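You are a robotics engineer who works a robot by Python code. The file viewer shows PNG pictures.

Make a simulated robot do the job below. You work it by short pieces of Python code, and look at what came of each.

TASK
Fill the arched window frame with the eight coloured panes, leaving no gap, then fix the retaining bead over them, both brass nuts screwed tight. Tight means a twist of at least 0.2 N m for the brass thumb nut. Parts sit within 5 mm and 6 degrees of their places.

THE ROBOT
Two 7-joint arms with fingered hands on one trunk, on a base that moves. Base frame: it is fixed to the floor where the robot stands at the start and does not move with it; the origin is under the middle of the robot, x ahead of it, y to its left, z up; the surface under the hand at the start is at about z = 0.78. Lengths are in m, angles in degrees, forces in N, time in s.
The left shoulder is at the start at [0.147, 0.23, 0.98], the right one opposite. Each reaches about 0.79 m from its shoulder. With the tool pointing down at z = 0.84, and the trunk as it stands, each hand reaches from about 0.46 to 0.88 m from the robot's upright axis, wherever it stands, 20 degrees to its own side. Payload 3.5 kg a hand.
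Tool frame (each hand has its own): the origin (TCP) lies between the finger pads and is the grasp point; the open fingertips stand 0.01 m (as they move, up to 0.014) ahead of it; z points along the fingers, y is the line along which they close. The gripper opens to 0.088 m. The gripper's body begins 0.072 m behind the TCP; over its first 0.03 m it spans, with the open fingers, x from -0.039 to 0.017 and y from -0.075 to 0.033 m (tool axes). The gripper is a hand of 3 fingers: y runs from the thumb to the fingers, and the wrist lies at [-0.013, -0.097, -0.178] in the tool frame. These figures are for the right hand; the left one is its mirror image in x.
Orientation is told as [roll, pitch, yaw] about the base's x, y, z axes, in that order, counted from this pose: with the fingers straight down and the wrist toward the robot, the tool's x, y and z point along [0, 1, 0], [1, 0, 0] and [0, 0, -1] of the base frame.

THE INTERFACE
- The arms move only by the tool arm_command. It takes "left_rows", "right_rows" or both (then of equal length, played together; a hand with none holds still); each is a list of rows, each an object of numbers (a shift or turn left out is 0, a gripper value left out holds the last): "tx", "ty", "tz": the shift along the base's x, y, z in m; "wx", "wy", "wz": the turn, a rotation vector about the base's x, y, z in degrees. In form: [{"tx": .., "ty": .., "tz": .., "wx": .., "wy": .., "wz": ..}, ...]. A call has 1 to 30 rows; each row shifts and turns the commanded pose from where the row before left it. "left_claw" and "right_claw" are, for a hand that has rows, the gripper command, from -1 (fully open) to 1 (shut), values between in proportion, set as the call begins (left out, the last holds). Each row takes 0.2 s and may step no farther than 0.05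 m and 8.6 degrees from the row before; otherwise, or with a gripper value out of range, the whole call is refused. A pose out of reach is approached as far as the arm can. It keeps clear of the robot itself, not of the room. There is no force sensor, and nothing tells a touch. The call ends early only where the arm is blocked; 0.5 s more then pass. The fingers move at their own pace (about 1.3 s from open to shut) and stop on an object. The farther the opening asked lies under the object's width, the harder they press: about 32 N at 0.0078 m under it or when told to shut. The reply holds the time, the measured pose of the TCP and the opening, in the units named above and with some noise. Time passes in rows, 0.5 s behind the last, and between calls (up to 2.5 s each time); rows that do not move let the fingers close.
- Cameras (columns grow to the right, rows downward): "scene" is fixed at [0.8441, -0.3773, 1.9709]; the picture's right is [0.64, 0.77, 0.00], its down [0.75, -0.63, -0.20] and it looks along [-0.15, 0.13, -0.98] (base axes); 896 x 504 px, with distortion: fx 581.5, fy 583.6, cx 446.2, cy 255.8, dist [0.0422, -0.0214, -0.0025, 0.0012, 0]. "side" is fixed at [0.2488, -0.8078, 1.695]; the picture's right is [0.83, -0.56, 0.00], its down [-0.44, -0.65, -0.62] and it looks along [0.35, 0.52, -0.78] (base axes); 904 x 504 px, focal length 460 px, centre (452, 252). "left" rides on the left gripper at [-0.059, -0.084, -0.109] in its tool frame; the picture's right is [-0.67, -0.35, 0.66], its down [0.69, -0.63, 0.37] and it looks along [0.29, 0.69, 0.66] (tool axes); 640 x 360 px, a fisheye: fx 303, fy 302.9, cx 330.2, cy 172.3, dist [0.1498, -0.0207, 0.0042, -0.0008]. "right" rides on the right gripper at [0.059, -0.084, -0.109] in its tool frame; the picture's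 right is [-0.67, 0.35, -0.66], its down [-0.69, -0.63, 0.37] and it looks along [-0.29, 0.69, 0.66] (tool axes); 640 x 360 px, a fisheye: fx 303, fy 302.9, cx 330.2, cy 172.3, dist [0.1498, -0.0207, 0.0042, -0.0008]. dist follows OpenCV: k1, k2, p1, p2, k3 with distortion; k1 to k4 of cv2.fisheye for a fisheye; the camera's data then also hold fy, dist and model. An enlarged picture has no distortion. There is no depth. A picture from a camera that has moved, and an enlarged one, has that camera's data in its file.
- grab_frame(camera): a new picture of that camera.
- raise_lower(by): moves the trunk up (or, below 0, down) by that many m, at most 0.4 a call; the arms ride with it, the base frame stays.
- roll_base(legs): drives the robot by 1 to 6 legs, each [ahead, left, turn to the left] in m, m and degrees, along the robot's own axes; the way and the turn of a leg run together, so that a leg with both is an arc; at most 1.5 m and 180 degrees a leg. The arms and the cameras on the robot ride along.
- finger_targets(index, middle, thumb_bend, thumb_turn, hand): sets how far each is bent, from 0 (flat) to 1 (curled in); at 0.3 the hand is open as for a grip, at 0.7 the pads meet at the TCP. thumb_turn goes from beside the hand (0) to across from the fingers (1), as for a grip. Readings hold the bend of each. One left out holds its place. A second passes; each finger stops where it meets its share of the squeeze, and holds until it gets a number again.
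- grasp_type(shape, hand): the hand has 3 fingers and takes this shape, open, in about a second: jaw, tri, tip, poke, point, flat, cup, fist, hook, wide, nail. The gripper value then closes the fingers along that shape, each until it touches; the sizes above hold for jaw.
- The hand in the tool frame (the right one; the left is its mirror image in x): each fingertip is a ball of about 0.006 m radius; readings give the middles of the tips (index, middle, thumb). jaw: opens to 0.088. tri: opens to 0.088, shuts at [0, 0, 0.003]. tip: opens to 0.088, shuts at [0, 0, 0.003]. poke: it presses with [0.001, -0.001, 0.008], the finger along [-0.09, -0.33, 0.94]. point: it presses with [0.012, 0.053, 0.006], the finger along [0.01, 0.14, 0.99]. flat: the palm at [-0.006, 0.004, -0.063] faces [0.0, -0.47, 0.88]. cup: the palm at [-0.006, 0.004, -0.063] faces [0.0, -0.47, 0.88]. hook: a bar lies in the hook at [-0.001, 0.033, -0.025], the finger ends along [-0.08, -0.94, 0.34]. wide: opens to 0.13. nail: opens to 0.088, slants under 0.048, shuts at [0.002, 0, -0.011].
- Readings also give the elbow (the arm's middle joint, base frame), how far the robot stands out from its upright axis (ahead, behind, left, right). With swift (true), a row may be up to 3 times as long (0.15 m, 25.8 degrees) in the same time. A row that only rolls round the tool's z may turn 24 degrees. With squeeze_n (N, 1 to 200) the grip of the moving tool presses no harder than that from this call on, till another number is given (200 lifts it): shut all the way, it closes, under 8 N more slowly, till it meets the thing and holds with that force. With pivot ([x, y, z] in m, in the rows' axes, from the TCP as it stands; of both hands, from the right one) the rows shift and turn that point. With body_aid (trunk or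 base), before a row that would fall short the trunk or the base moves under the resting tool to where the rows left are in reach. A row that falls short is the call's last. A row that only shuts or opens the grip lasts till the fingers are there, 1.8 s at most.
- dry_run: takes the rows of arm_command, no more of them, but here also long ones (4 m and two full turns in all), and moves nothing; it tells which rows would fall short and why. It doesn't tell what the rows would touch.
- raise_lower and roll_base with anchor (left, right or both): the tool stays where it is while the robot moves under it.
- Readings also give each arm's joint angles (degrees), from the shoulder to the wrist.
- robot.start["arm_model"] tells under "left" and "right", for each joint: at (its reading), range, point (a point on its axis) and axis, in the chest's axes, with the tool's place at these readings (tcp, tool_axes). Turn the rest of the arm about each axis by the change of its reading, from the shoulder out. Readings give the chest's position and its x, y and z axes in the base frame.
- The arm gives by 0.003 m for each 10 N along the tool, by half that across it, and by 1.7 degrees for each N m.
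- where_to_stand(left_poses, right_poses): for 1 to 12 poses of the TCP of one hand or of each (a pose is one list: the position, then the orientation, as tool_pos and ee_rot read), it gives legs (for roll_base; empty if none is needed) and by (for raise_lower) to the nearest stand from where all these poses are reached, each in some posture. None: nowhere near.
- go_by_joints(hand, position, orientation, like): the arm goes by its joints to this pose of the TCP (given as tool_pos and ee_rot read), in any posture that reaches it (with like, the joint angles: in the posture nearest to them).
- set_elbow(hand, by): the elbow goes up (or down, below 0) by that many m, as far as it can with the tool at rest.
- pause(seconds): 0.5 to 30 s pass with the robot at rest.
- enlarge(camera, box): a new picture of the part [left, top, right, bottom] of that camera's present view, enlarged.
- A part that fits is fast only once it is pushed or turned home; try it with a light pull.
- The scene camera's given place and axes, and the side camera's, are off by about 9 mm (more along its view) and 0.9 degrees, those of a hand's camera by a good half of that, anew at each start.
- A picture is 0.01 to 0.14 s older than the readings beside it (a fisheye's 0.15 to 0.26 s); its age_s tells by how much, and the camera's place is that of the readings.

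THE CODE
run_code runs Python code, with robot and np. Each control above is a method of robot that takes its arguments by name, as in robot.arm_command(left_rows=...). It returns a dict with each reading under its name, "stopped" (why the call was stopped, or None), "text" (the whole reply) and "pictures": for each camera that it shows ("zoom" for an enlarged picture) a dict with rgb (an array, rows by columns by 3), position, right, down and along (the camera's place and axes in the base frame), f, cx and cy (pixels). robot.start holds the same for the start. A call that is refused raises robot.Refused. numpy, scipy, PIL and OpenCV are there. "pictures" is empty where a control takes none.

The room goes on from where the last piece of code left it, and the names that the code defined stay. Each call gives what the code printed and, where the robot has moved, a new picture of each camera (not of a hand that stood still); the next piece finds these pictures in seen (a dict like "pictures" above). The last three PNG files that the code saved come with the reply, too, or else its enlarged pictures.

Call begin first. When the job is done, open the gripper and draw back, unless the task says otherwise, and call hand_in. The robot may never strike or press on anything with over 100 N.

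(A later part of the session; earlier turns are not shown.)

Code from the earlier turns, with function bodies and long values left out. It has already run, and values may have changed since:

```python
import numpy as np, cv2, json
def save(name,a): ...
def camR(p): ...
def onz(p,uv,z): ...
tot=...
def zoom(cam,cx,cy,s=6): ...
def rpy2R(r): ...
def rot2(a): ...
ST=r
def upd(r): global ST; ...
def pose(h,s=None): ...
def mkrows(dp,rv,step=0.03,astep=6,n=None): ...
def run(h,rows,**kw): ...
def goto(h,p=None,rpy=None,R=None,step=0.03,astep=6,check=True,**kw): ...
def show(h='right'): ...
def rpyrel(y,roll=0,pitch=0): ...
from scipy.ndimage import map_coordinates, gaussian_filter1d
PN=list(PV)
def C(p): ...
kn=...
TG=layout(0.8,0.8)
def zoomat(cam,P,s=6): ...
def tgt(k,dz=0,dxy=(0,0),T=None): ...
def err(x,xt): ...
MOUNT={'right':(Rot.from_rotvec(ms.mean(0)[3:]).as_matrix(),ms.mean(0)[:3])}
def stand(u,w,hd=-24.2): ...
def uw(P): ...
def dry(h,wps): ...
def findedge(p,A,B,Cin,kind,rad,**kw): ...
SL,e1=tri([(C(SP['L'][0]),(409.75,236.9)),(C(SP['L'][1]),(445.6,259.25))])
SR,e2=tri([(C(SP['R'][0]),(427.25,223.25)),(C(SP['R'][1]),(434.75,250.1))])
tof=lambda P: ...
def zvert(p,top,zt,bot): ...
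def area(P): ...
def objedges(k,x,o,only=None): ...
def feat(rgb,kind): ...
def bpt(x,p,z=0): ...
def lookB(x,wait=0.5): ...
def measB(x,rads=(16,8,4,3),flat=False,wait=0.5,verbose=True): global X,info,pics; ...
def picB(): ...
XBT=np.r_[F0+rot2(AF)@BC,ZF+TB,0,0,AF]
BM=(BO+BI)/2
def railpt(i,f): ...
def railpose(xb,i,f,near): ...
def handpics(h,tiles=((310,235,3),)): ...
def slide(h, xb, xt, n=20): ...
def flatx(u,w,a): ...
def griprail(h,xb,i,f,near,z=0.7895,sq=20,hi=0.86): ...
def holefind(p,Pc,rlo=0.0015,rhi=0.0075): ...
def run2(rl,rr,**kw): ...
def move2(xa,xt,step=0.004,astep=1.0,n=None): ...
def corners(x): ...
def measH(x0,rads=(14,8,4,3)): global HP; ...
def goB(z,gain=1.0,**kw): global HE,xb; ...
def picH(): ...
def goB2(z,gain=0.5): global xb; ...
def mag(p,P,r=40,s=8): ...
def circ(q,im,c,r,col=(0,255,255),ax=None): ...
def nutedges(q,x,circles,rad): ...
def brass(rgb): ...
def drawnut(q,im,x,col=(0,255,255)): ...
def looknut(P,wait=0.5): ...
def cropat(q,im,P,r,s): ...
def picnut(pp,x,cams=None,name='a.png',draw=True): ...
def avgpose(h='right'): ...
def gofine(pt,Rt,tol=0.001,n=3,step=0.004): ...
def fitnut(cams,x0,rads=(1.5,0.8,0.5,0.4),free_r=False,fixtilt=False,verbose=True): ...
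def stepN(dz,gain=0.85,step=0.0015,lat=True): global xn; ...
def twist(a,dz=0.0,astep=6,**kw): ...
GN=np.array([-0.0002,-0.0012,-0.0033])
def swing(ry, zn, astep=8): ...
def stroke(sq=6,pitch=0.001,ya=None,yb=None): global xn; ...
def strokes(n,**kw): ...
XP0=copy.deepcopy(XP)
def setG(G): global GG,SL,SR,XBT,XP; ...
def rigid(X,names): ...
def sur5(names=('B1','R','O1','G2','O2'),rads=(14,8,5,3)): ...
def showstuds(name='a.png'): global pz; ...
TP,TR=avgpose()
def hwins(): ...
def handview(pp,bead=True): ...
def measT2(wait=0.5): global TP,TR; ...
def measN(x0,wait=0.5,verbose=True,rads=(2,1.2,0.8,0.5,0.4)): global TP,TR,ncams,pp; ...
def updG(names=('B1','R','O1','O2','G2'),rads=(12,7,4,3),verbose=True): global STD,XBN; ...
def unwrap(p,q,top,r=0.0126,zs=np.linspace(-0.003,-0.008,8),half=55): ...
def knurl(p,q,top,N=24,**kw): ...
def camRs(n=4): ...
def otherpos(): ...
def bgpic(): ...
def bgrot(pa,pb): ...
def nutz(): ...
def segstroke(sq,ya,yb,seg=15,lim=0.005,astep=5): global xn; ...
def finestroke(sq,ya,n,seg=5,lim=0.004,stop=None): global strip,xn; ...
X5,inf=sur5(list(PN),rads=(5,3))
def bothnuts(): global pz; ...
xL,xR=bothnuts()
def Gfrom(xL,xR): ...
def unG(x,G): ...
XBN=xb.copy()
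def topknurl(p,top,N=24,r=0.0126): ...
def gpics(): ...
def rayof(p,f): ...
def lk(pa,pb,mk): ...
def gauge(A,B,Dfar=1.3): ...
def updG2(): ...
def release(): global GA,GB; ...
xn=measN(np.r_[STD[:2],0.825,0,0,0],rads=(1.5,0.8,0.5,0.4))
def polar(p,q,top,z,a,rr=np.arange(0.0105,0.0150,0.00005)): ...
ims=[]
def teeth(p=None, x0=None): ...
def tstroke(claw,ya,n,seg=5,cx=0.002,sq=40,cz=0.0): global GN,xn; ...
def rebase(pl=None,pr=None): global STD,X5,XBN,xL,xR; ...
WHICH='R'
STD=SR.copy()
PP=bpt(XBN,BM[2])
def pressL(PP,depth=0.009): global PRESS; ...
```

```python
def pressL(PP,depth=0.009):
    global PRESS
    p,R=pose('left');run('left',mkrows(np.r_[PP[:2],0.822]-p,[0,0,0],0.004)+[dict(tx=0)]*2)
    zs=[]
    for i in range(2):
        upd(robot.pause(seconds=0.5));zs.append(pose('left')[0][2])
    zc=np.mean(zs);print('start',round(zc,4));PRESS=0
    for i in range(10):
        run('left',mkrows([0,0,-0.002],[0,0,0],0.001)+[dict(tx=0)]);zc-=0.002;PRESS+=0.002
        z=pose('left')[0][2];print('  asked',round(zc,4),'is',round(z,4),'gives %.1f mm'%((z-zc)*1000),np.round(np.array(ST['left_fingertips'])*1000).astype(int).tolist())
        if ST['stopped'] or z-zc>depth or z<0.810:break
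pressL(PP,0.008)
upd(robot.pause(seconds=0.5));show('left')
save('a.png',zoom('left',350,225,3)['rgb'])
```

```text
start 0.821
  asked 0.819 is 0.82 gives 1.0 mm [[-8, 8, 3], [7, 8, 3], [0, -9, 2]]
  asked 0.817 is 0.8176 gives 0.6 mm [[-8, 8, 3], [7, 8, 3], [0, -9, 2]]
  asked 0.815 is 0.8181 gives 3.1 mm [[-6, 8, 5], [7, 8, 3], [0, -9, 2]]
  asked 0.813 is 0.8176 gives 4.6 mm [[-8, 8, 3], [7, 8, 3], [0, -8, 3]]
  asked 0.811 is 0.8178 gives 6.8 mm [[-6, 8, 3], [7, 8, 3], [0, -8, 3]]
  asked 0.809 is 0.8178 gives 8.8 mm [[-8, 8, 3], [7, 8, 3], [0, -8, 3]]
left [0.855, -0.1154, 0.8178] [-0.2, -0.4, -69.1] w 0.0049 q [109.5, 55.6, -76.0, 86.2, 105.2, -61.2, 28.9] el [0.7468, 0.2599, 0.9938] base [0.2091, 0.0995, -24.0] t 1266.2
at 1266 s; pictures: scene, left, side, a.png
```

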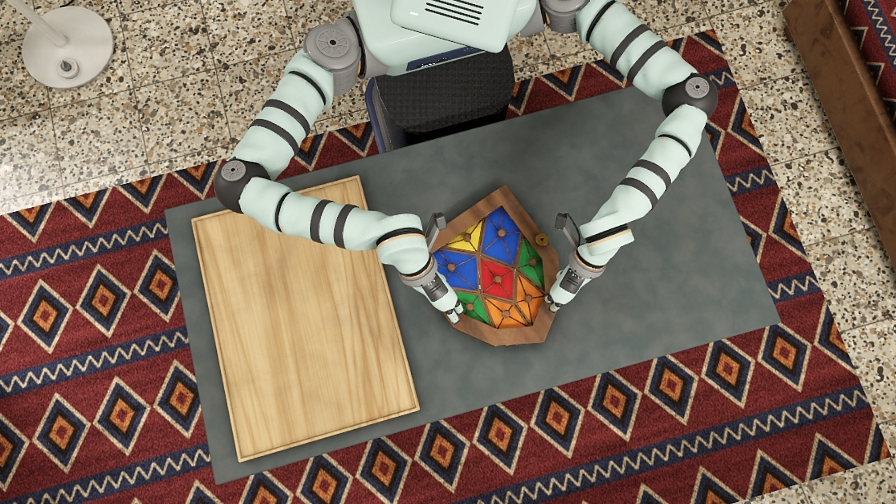

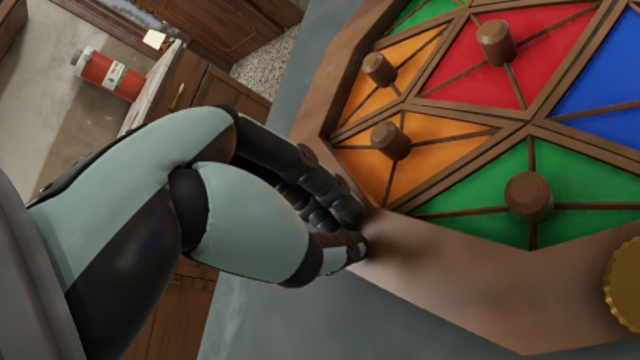

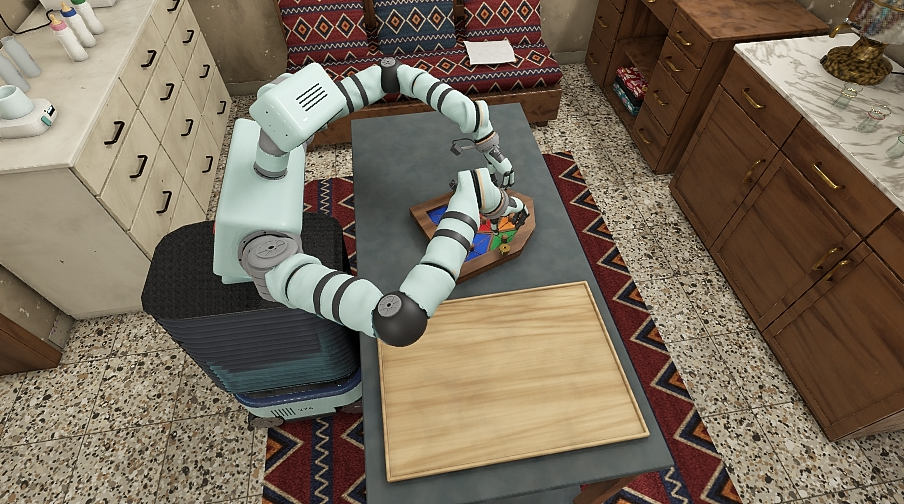

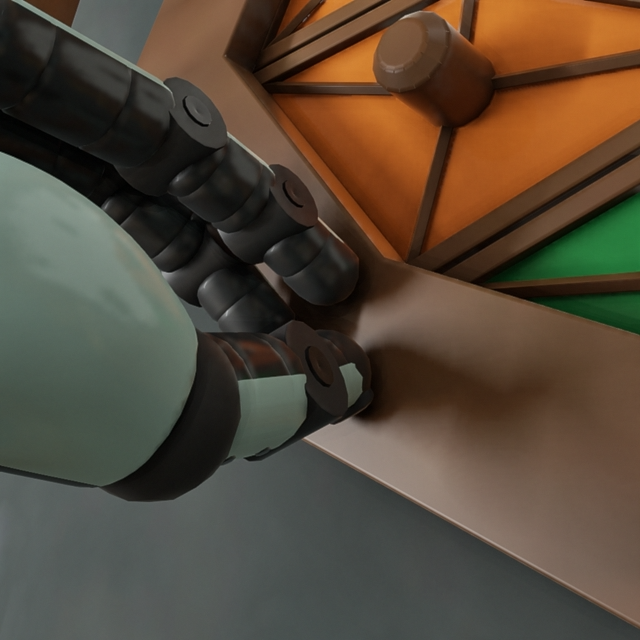

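```python
def gpics(): return [zoom('right',470,70,2),zoom('right',350,290,2) if WHICH=='L' else zoom('right',170,200,2)]
def othernut():
    S=np.r_[(SR if WHICH=='L' else SL)[:2],0.825];h=holefind(zoomat('scene',S),S,0.0015,0.0055)
    return None if h is None else np.round((h[0]-S)[:2]*1000,1)
def teeth(p=None,x0=None):
    global XT
    p=zoom('right',315,225,6) if p is None else p;q=C(p)
    # start from where the nut was last seen in this camera
    x=np.r_[STD[:2],0.8250,0,0,0] if XT is None else np.r_[q['position']+XT@camR(q),0,0,0]
    x,cnt=fitnut([q],x,rads=(3,2,1.2,0.8,0.5,0.4),fixtilt=True,verbose=False)
    XT=camR(q)@(x[:3]-q['position'])
    az=np.degrees(np.arctan2(*(q['position']-x[:3])[[1,0]]));out=[]
    for z in (-0.001,-0.0105):
        a=az+np.arange(-50,25,0.25);im,rr=polar(p,q,x[:3],z,a,np.arange(0.0120,0.0142,0.00005))
        g=np.linalg.norm(gaussian_filter1d(np.log(im+10),1.5,axis=0,order=1),axis=2)
        best=None
        for ph in np.arange(0,15,0.25):
            tri_=np.abs(((a-ph)/15)%1-0.5)*2
            for r0 in np.arange(0.0122,0.0133,0.00005):
                s=np.minimum(map_coordinates(g,[(r0+0.0006*tri_-rr[0])/0.00005,np.arange(len(a))],order=1),0.1).mean()
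                if best is None or s>best[0]:best=(s,ph)
        out.append(best)
    Rm,tm=MOUNT['right'];it=tm+Rm.T@XT if False else None
    R=camR(p).T@Rm.T;tp=q['position']-R@tm
    return float(out[0][1]),float(out[1][1]),round(float(out[0][0]),3),np.round(R.T@(x[:3]-tp)*1000,1),p
def tstroke(claw,ya,n,seg=5,cx=0.001,sq=200,cz=0.0,rel=True):
    global xn,GN,XT,tot,klast,ims
    g0=GN.copy();GN=g0+[cx,0,cz]
    try: e=swing(ya,0.8250)
    finally: GN=g0
    ims=[];XT=None
    k0=kn();print('open',k0,'other nut',othernut())
    run('right',[dict(tx=0)]*5,right_claw=claw,squeeze_n=sq);klast=kn();print('closed',klast,*st())
    tot=(klast[0]-k0[0]+7.5)%15-7.5
    more(n,seg)
    if rel: finish()
def kn():
    t=teeth();ims.append(cv2.resize(t[4]['rgb'][60:580,40:560],(280,280),interpolation=cv2.INTER_AREA));return t[:4]
def st(): return np.round(np.array(ST['right_fingertips'])*1000).astype(int).tolist(),ST['right_gripper_width']
def more(n,seg=5):
    global tot,klast
    c=-(TR@np.r_[-GN[:2],0])[:2]*1.0
    for i in range(n):
        d=c-rot2(-seg)@c;c=rot2(-seg)@c
        run('right',mkrows(np.r_[d,0],[0,0,-seg],0.01,seg)+[dict(tx=0)]*2)
        k1=kn();tot+=(k1[0]-klast[0]+10)%15-10;klast=k1
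        print('  hand',-seg*(i+1),'nut',round(tot,1),klast,*st())
        if ST['right_fingertips'][2][0]>0.0045 or abs(klast[3][0])>6:print('grip slipping');break
def finish():
    g=release();k1=kn();print('  after release nut',round(tot+(k1[0]-klast[0]+7.5)%15-7.5,1),k1,'other nut',othernut())
    im=np.hstack(ims);W=280*5
    im=np.pad(im,((0,0),(0,-im.shape[1]%W),(0,0)));save('a.png',np.vstack([im[:,i:i+W] for i in range(0,im.shape[1],W)]));return g
print(othernut())
xn=np.r_[STD[:2],0.8250,0,0,0]
Rg=rpy2R(rpyrel(30));pt=xn[:3]-Rg@GN
goto('right',pt+[0,0,0.025],R=Rg,step=0.015)
measT2();print((TP-pt)*1000)
run('right',mkrows(pt-TP+[0,0,0.001],[0,0,0],0.005));measT2();print((TP-pt)*1000)
tstroke(0.72,30,8,cx=0.001)
```

```text
[0.  0.1]
[ 3.0024  1.4317 22.238 ]
[-0.4334 -0.9232  1.5589]
open (4.0, 3.0, 0.087, array([ 0.8,  1.8, -1.2])) other nut [-0.   0.1]
closed (4.75, 3.5, 0.084, array([ 2.9,  4.4, -0.1])) [[8, 15, 4], [-9, 11, 2], [-1, -15, 2]] 0.0175
  hand -5 nut 0.5 (4.5, 4.75, 0.086, array([2.1, 4.5, 0.4])) [[8, 15, 4], [-8, 11, 2], [-2, -13, 2]] 0.0167
  hand -10 nut -1.0 (3.0, 2.75, 0.089, array([ 4.3,  0.9, -3.8])) [[9, 14, 3], [-6, 11, 3], [-4, -14, 2]] 0.0157
  hand -15 nut -3.0 (1.0, 1.0, 0.085, array([ 4.3,  0.1, -3.9])) [[7, 14, 3], [-8, 11, 2], [-4, -14, 2]] 0.0166
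  hand -20 nut -3.0 (1.0, 1.25, 0.08, array([ 5.9,  0.7, -4.1])) [[6, 15, 3], [-8, 10, 2], [-2, -14, 2]] 0.017
  hand -25 nut -3.0 (1.0, 1.0, 0.08, array([ 6.3,  0.5, -4.4])) [[6, 15, 3], [-7, 10, 2], [-3, -14, 1]] 0.0161
grip slipping
  spring-back (array([ 0.215, -0.022, -0.062]), array([ 4.11,  2.56, -0.21]), 195, 65, 0.01) readings [ 0.21 -0.09 -0.13] => torque 0.04
no nut
  after release nut -4.8 (14.25, 13.0, 0.019, array([ 6.3,  0.5, -4.4])) other nut [0.  0.1]
at 1282 s; pictures: scene, right, side, a.png
```

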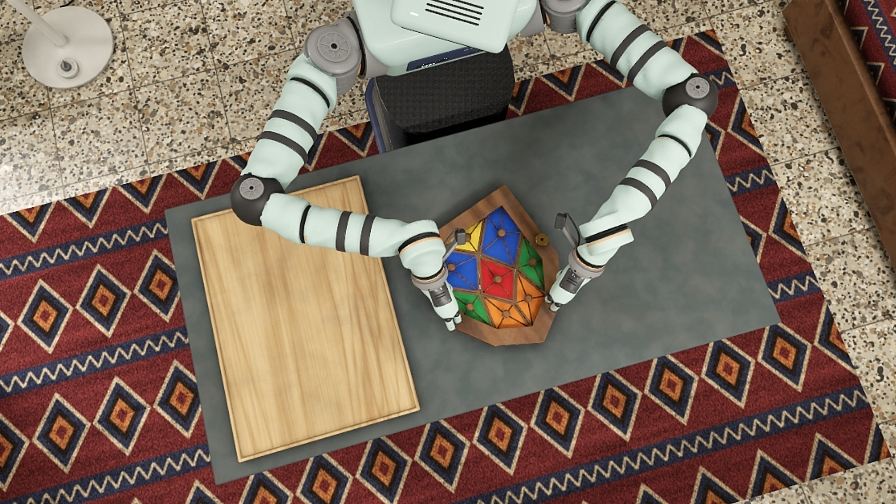

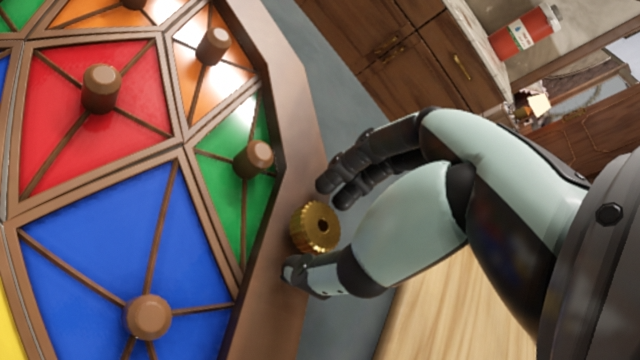

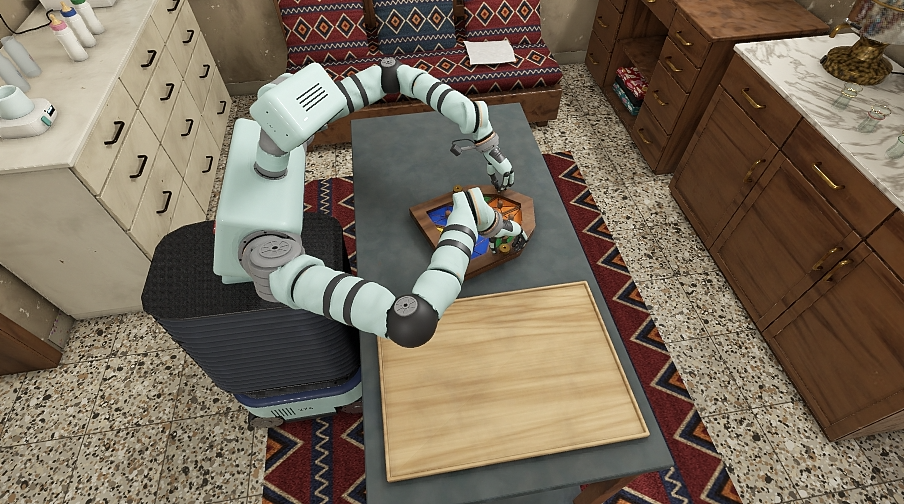

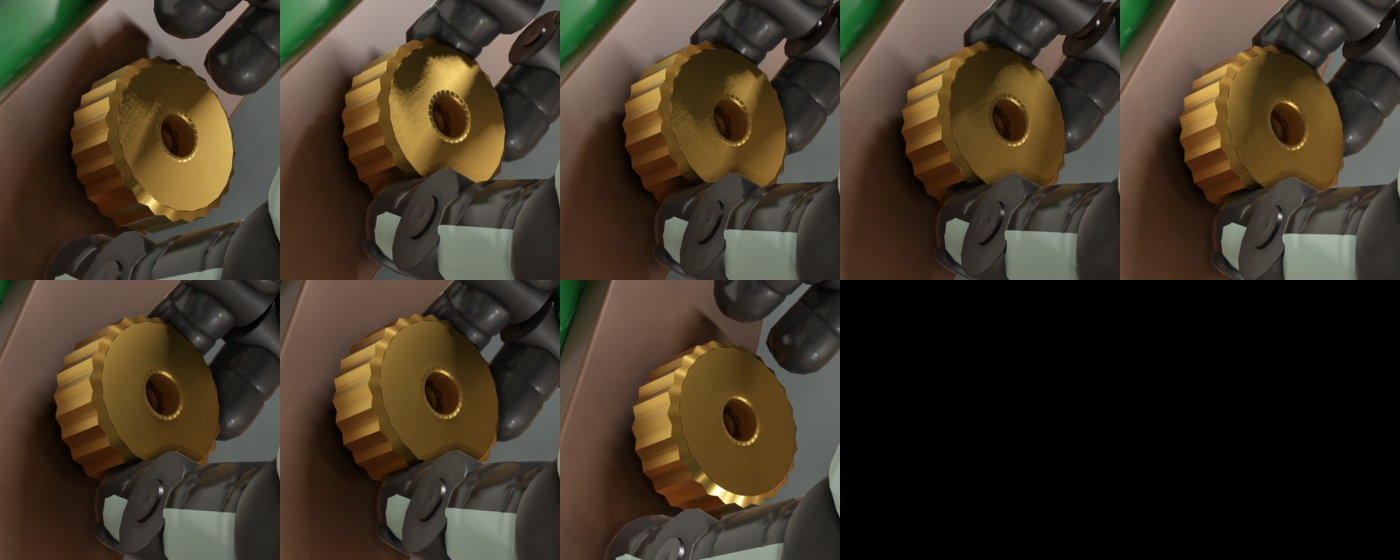

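```python
NZ=0.8250
def intool():
    # nut in the tool frame: line of sight from the hand camera, range from the frame view
    global XT
    measT2();t=teeth();m=t[3]/1000;f=TR.T@(np.r_[STD[:2],NZ]-TP);cam=MOUNT['right'][1]
    r=(m-cam);m2=cam+r*(f[2]-cam[2])/r[2]
    return m2,f,t
def centre(ry,tx=0.0,ty=-0.0012,tz=-0.0035,tol=0.0005,n=7):
    global XT
    swing(ry,NZ)
    for i in range(n):
        XT=None;m,f,t=intool();e=m-[tx,ty,tz];print('  nut in tool',np.round(m*1000,1),'by frame',np.round(f*1000,1),t[:3])
        if abs(e[0])<tol and abs(e[1])<0.0009 and abs(e[2])<0.0011:break
        run('right',mkrows(TR@e*0.8,[0,0,0],0.002))
    return t
t0_=centre(25)
run('right',[dict(tx=0)]*5,right_claw=0.72,squeeze_n=200)
for w in (0,2):
    if w: upd(robot.pause(seconds=w))
    m,f,t=intool();print('closed',np.round(m*1000,1),np.round(f*1000,1),t[:3],*st())
```

```text
nut in tool [ 0.8  0.7 -3.2] by frame [ 0.4 -0.7 -3.2] (1.5, 0.5, 0.083)
  nut in tool [-0.8 -0.9 -3.7] by frame [-1.3 -2.5 -3.7] (1.5, 0.75, 0.081)
  nut in tool [-0.2 -1.  -4.5] by frame [-0.7 -2.4 -4.5] (1.5, 0.5, 0.079)
closed [-0.8  0.3 -4.5] [-1.4 -1.2 -4.5] (2.25, 2.75, 0.072) [[8, 12, 2], [-8, 14, 2], [2, -16, 2]] 0.0174
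closed [-1.2  0.4 -4.5] [-1.7 -1.2 -4.5] (2.75, 2.75, 0.071) [[6, 12, 3], [-8, 14, 2], [1, -16, 2]] 0.0175
at 1291 s; pictures: scene, right, side, 3488_zoom.png, 3489_zoom.png, 3490_zoom.png
```

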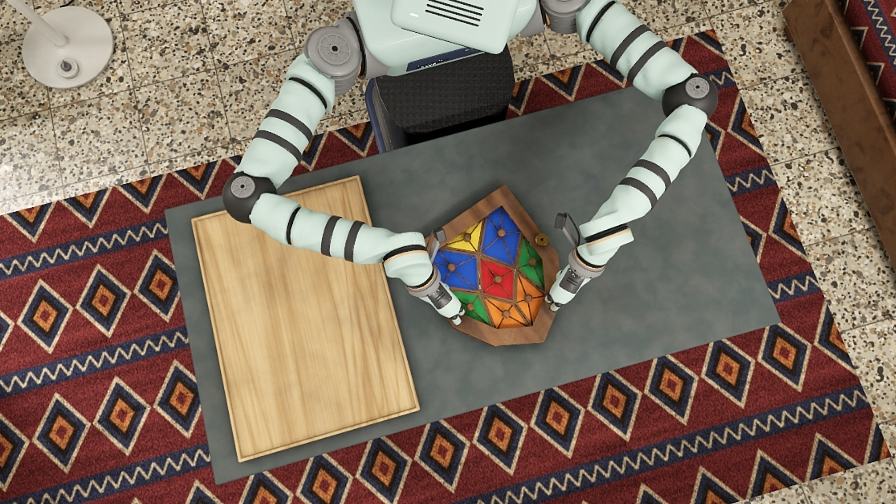

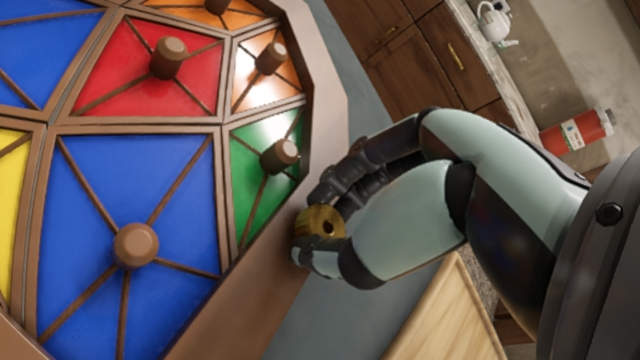

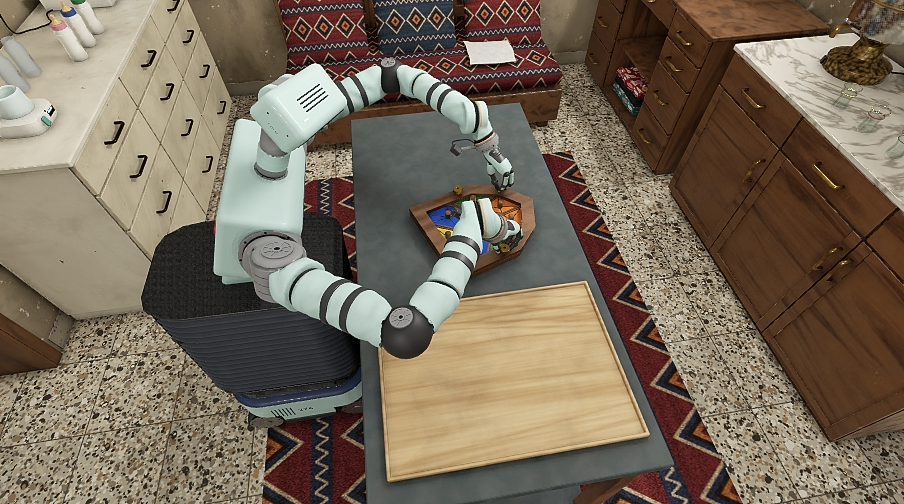

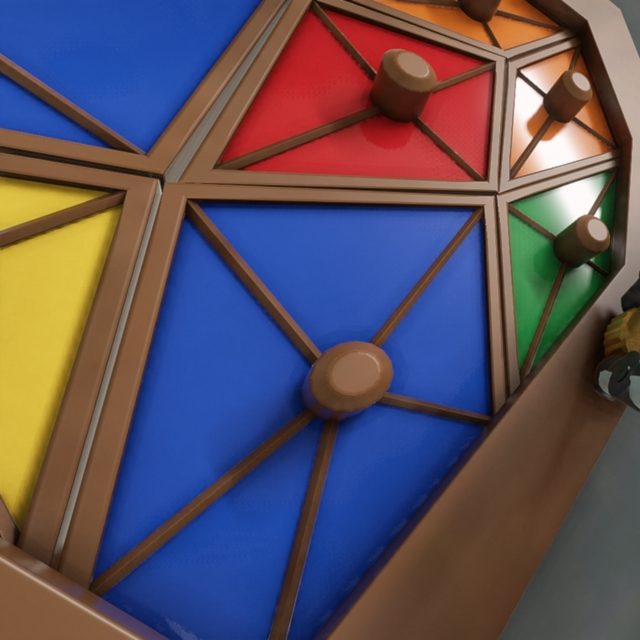

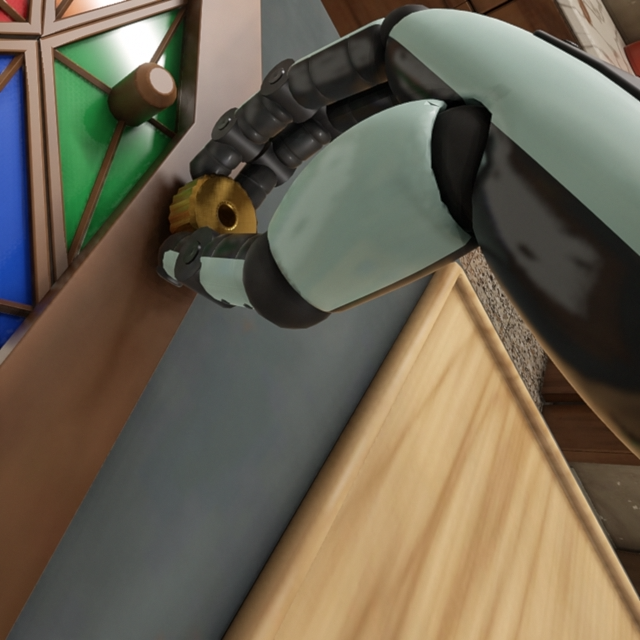

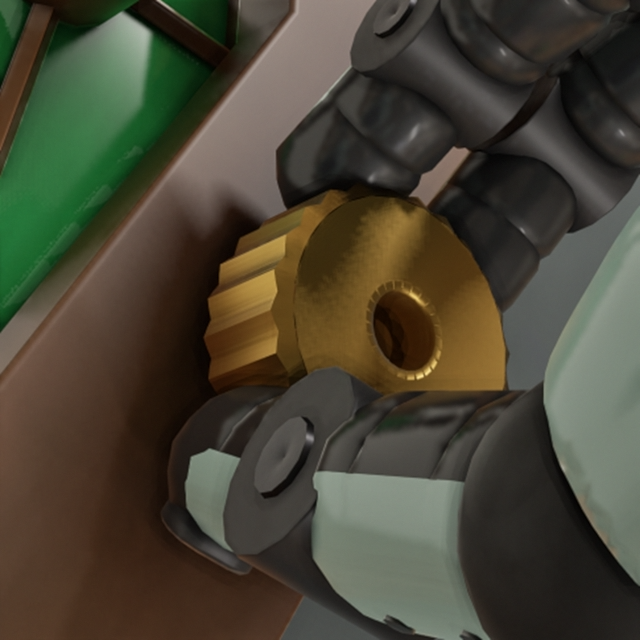

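```python
def tw(a,astep=5,dx=0.0,dy=0.0,c=(0.0,-0.0005)):
    # turn about the nut's place in the tool, with a shift along the tool's x, y
    cw=(TR@np.r_[c,0])[:2];d=cw-rot2(a)@cw+rot2(a)@(TR@[dx,dy,0])[:2]
    run('right',mkrows(np.r_[d,0],[0,0,a],0.01,astep))
tw(-20,5,dx=-0.0005)
As=[]
for w in (0.5,1.0,2.0):
    upd(robot.pause(seconds=w));As.append(gpics());t=teeth();print(w,t[:4],*st())
run('right',[dict(tx=0)]*2,right_claw=0.12);upd(robot.pause(seconds=0.5));B=gpics()
for A in As: print(gauge(A,B,1.15))
XT=None;m,f,t=intool();print('open',np.round(m*1000,1),np.round(f*1000,1),t[:3],othernut())
save('a.png',t[4]['rgb'][::2,::2])
```

```text
0.5 (1.75, 0.0, 0.077, array([-3.6,  2.2, -3.2])) [[7, 11, 1], [-7, 16, 3], [-3, -16, 2]] 0.0178
1.0 (1.25, 0.5, 0.075, array([-2.7,  2.4, -2.9])) [[7, 11, 1], [-7, 16, 3], [-1, -16, 2]] 0.0175
2.0 (1.25, 1.5, 0.069, array([-3.3,  2.9, -1.9])) [[7, 11, 1], [-7, 16, 3], [1, -16, 2]] 0.0175
(array([-0.16 ,  0.058, -0.238]), array([-3.29,  0.07, -0.32]), 185, 107, 0.011)
(array([-0.099,  0.012, -0.259]), array([-2.38,  0.36, -0.27]), 195, 102, 0.009)
(array([-0.106, -0.024, -0.414]), array([-2.42,  0.22, -0.2 ]), 195, 105, 0.006)
open [ 0.2  0.1 -4.1] [-0.3 -1.8 -4.1] (0.75, 1.25, 0.075) [-0.  0.]
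at 1298 s; pictures: scene, right, side, a.png
```

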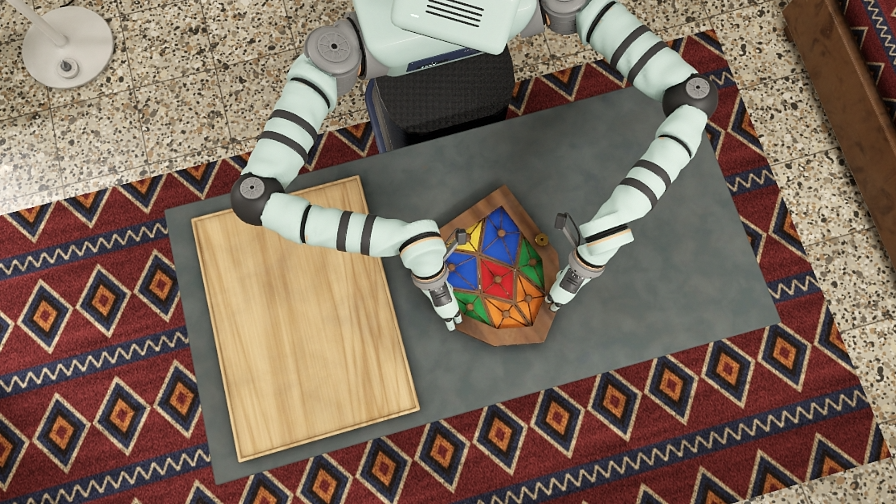

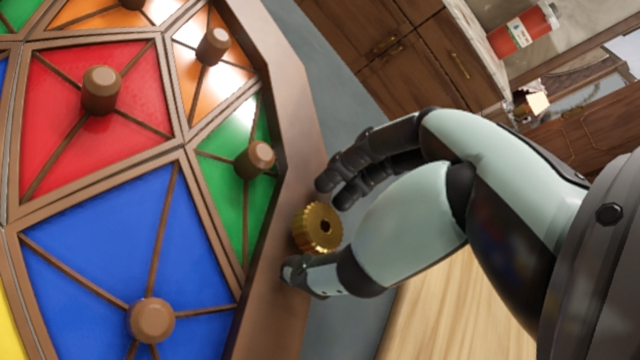

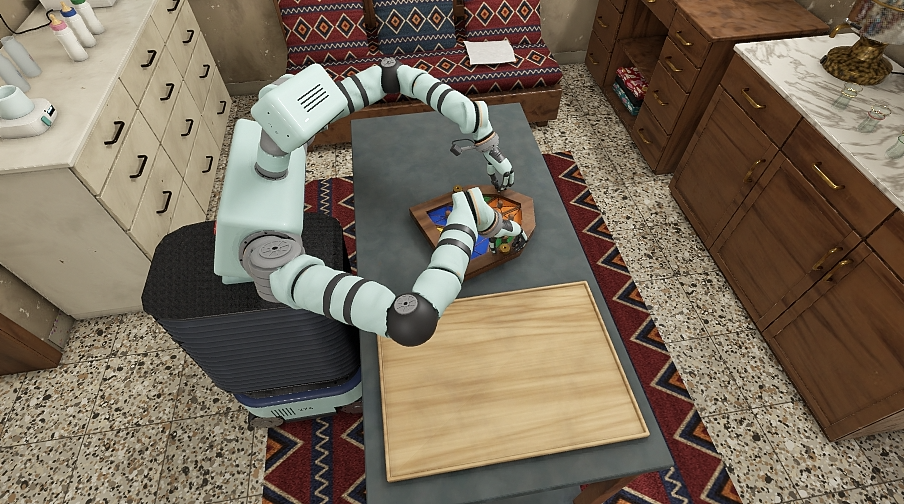

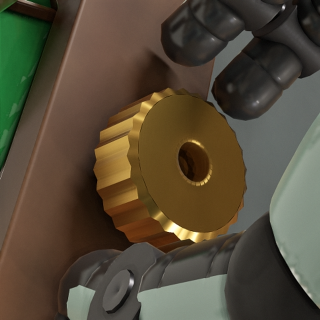

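```python
def trial(claw,steps,ry=25,tx=0.0003,ty=-0.0003,tz=-0.0035,wait=0.5,verbose=False):
    global XT,ims
    ims=[]
    t0_=centre(ry,tx=tx,ty=ty,tz=tz)
    run('right',[dict(tx=0)]*4,right_claw=claw,squeeze_n=200);k=kn();print('closed',k,*st());tot=0;kl=k
    for a,dx in steps:
        tw(a,6,dx=dx);upd(robot.pause(seconds=wait));k=kn();tot+=(k[0]-kl[0]+11)%15-11;kl=k;print('  step',a,dx,'nut',tot,k,*st())
    A=gpics();run('right',[dict(tx=0)]*2,right_claw=0.12);upd(robot.pause(seconds=0.5));B=gpics();g=gauge(A,B,1.15)
    XT=None;m,f,t=intool();ims.append(cv2.resize(t[4]['rgb'][60:580,40:560],(280,280),interpolation=cv2.INTER_AREA))
    print('gauge',g,'torque %.2f'%(-g[0][2]/1.7),'force',np.round(g[1][:2]*6.7),'teeth before/after',t0_[:2],t[:2],'other nut',othernut())
    save('a.png',np.hstack(ims));return g
trial(0.72,[(-12,-0.003)])
```

```text
nut in tool [ 0.2  0.1 -3.5] by frame [-0.2 -1.4 -3.5] (1.0, 0.25, 0.083)
closed (2.5, 2.25, 0.067, array([-3.4,  5.1,  0.9])) [[7, 13, 2], [-7, 14, 2], [2, -15, 2]] 0.016
  step -12 -0.003 nut -0.5 (2.0, 1.25, 0.072, array([-1.8,  2.6, -2.3])) [[7, 13, 3], [-7, 15, 3], [-1, -16, 2]] 0.0172
gauge (array([-0.163, -0.015, -0.178]), array([-3.74,  0.23, -0.58]), 191, 105, 0.009) torque 0.10 force [-25.   2.] teeth before/after (1.0, 0.25) (1.25, 0.75) other nut [-0. -0.]
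at 1308 s; pictures: scene, right, side, a.png
```

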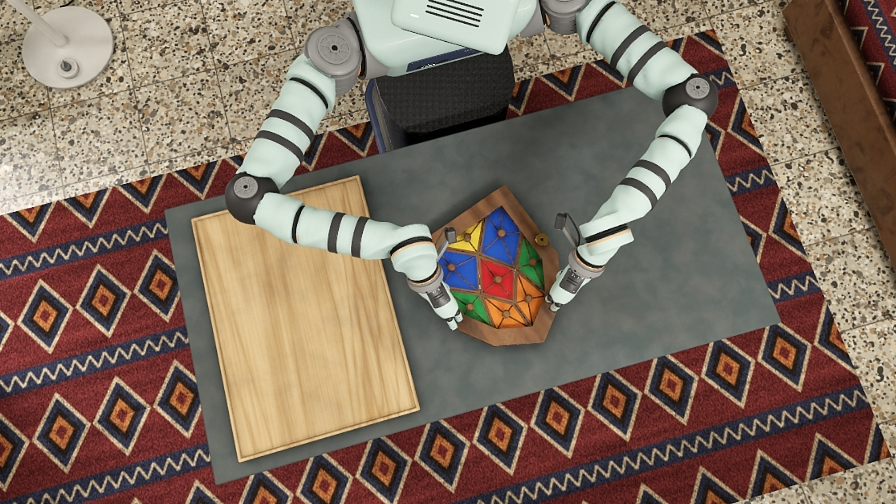

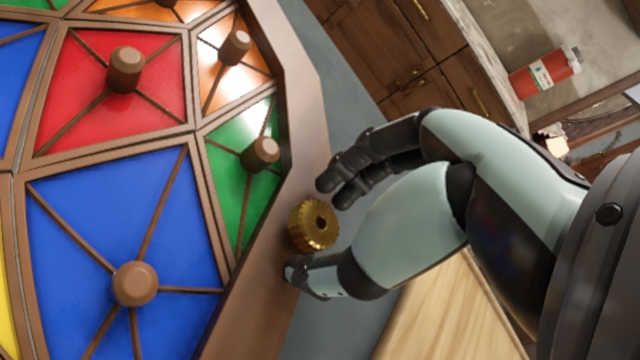

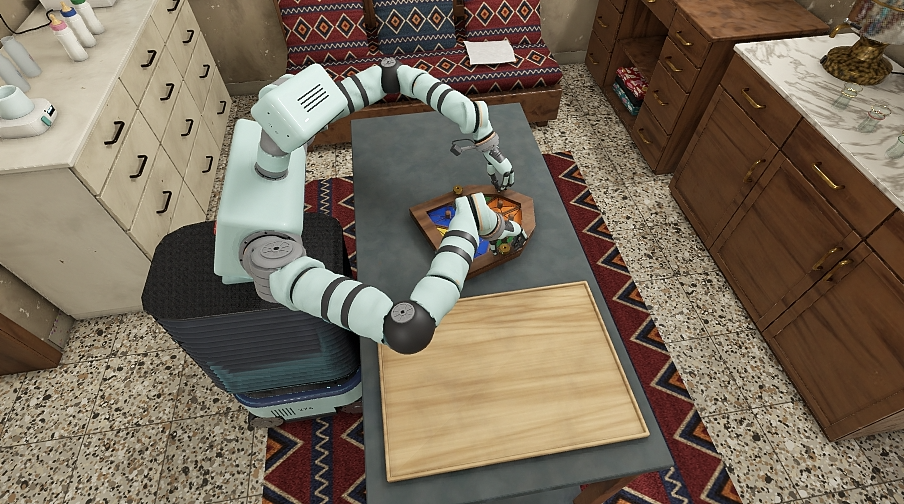

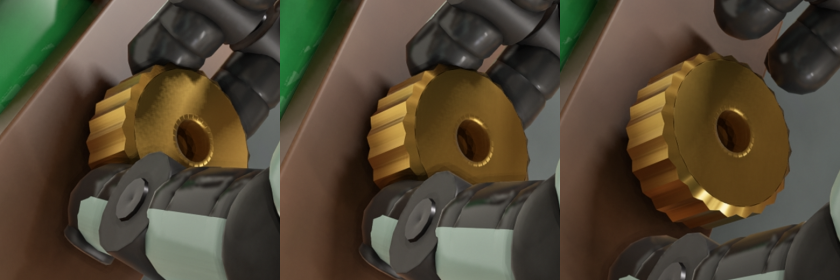

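```python
trial(0.74,[(-12,-0.003),(-6,-0.002),(-6,-0.002)])
```

```text
nut in tool [ 0.3  0.7 -2.9] by frame [-0.2 -0.9 -2.9] (1.25, 0.25, 0.085)
  nut in tool [ 0.3  0.7 -2.9] by frame [-0.2 -0.9 -2.9] (1.0, 0.25, 0.086)
  nut in tool [ 0.3 -1.2 -3.4] by frame [-0.2 -2.7 -3.4] (1.0, 0.0, 0.083)
  nut in tool [ 0.7 -0.5 -4.1] by frame [ 0.3 -1.9 -4.1] (1.0, 0.25, 0.084)
closed (2.25, 2.25, 0.086, array([ 3.2,  3.3, -1. ])) [[9, 14, 4], [-8, 8, 1], [-2, -16, 2]] 0.0141
  step -12 -0.003 nut -2.0 (0.25, 0.25, 0.088, array([ 5.5,  0.4, -4. ])) [[9, 15, 4], [-7, 9, 1], [-2, -15, 2]] 0.0144
  step -6 -0.002 nut -2.0 (0.25, 0.25, 0.08, array([ 7.2, -0.1, -4.3])) [[7, 14, 3], [-8, 9, 2], [-2, -15, 2]] 0.0143
  step -6 -0.002 nut -1.75 (0.5, 0.75, 0.08, array([ 9.6, -1. , -5. ])) [[6, 14, 4], [-8, 6, 0], [-2, -14, 2]] 0.0145
gauge (array([ 0.105, -0.047, -0.144]), array([ 1.96,  0.89, -0.8 ]), 161, 57, 0.009) torque 0.08 force [13.  6.] teeth before/after (1.0, 0.25) (1.25, 0.75) other nut [-0.  0.]
at 1322 s; pictures: scene, right, side, a.png
```

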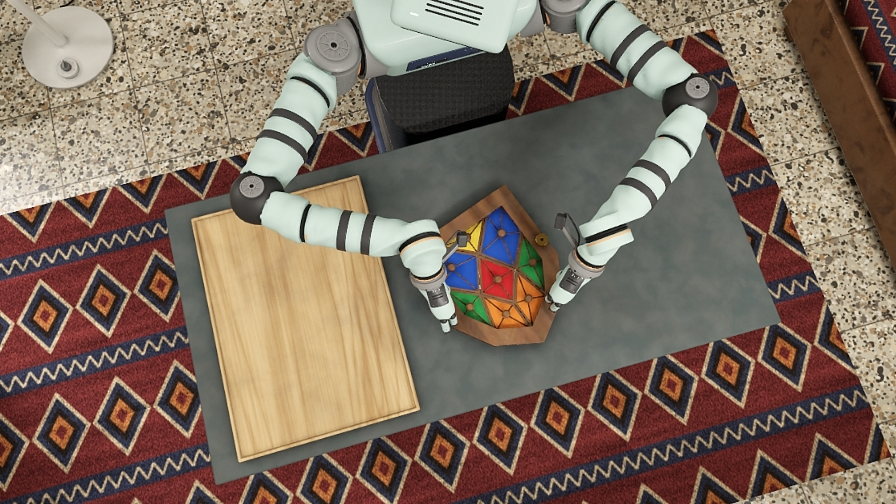

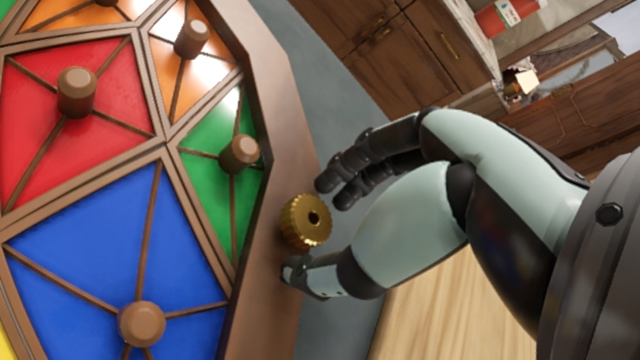

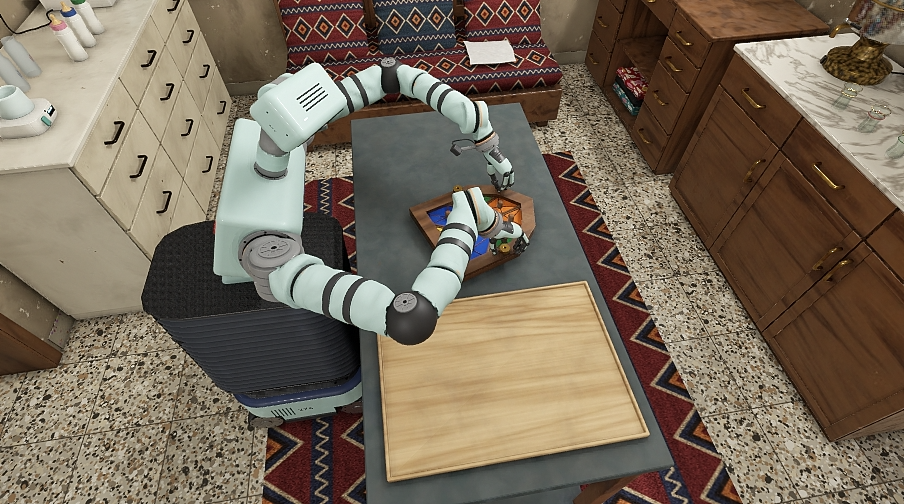

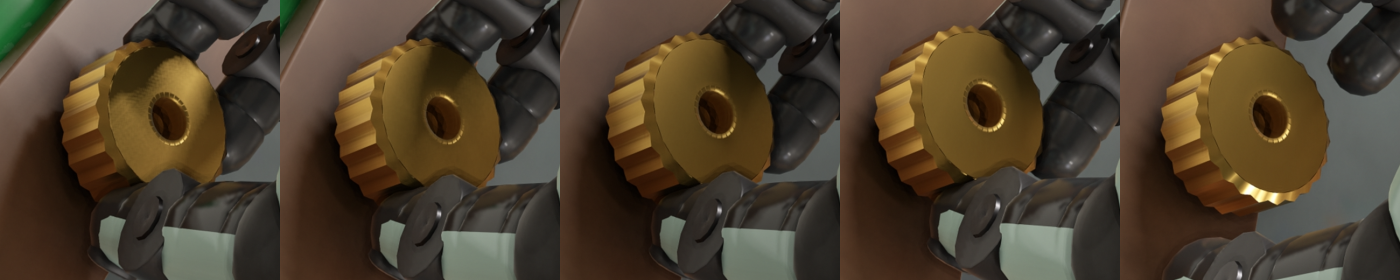

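```python
t0_=centre(25,tx=0.0003,ty=-0.0003,tz=-0.0035)
ims=[]
def ft(**kw):
    upd(robot.finger_targets(hand='right',**kw));upd(robot.pause(seconds=0.5));k=kn();print(kw,k,*st(),ST['right_bend'])
ft(index=0.60,middle=0.60,thumb_bend=0.59)
ft(index=0.62,middle=0.62,thumb_bend=0.61)
ft(index=0.64,middle=0.64,thumb_bend=0.635)
save('a.png',np.hstack(ims))
```

```text
nut in tool [ 0.1  0.1 -4. ] by frame [-0.6 -1.2 -4. ] (1.0, 0.25, 0.084)
{'index': 0.6, 'middle': 0.6, 'thumb_bend': 0.59} (1.25, 0.5, 0.079, array([-2.5,  3.3, -0.4])) [[6, 17, 3], [-8, 17, 4], [0, -19, 2]] 0.0212 [0.6, 0.6, 0.57, 1.0]
{'index': 0.62, 'middle': 0.62, 'thumb_bend': 0.61} (1.25, 1.75, 0.073, array([-3.3,  4.1,  0.3])) [[6, 14, 4], [-9, 16, 4], [2, -17, 1]] 0.017 [0.61, 0.62, 0.56, 1.0]
{'index': 0.64, 'middle': 0.64, 'thumb_bend': 0.635} (1.25, 0.5, 0.078, array([-2.3,  1.5,  0. ])) [[6, 11, 4], [-9, 12, 2], [-1, -20, 5]] 0.0178 [0.64, 0.65, 0.68, 1.0]
at 1330 s; pictures: scene, right, side, a.png
```

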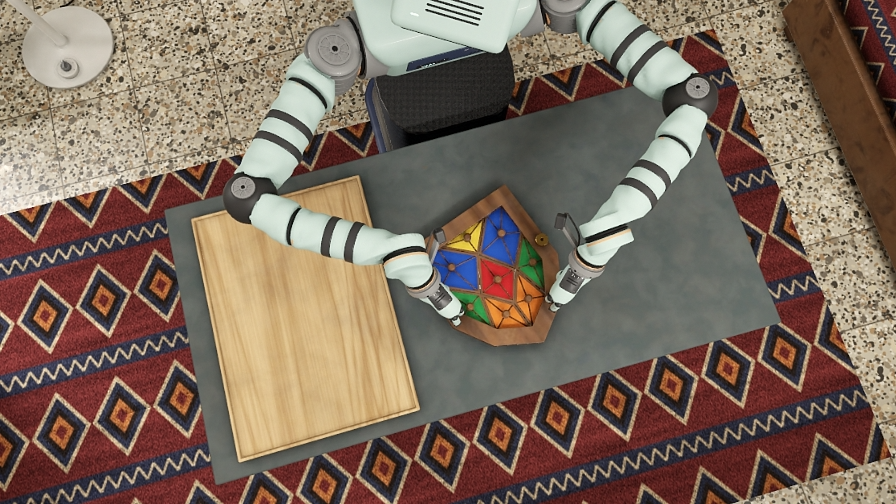

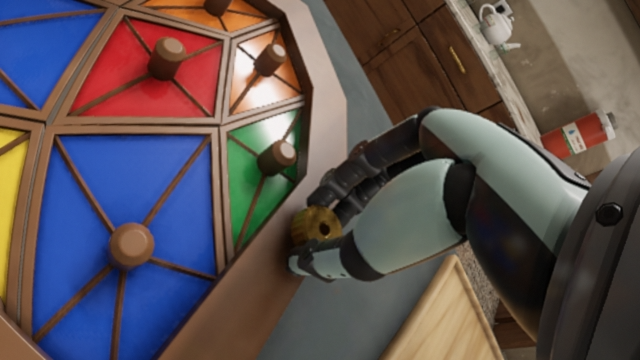

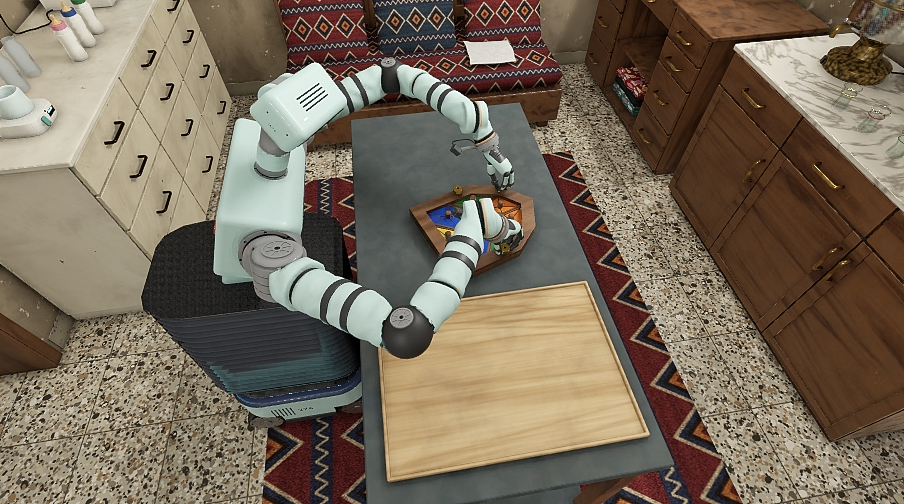

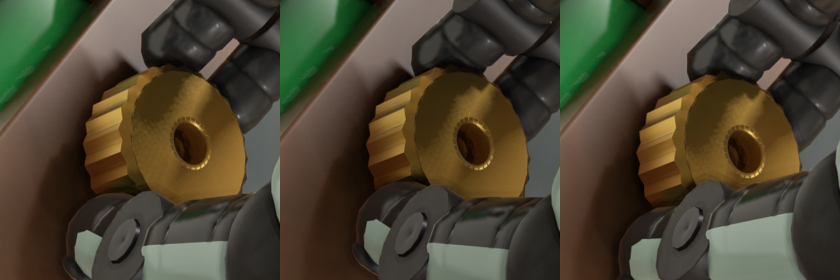

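```python
m,f,t=intool();print(m*1000,f*1000,ST['right_fingertips'],ST['right_bend'])
ps=zoomat('side',STD);save('a.png',cv2.resize(ps['rgb'][130:360,330:590],None,fx=3,fy=3,interpolation=cv2.INTER_CUBIC))
im=t[4]['rgb'];save('b.png',np.clip(255*(im/255.)**0.65,0,255).astype(np.uint8))
print(robot.start.keys())
```

```text
[-0.5929 -0.911  -3.2249] [-0.9822 -2.4377 -3.2249] [[0.0056, 0.0111, 0.0036], [-0.0092, 0.0122, 0.0025], [-0.0008, -0.0199, 0.0049]] [0.64, 0.65, 0.68, 1.0]
dict_keys(['stopped', 'text', 'time', 'left_tool_pos', 'left_ee_rot', 'left_gripper_width', 'left_shape', 'left_bend', 'left_fingertips', 'left_joint angles', 'left_elbow', 'right_tool_pos', 'right_ee_rot', 'right_gripper_width', 'right_shape', 'right_bend', 'right_fingertips', 'right_joint angles', 'right_elbow', 'trunk travel left (down, up)', 'robot x, y, heading', 'stands out', 'chest position', 'chest axes', 'pictures', 'arm_model'])
at 1331 s; pictures: scene, side, a.png, b.png
```

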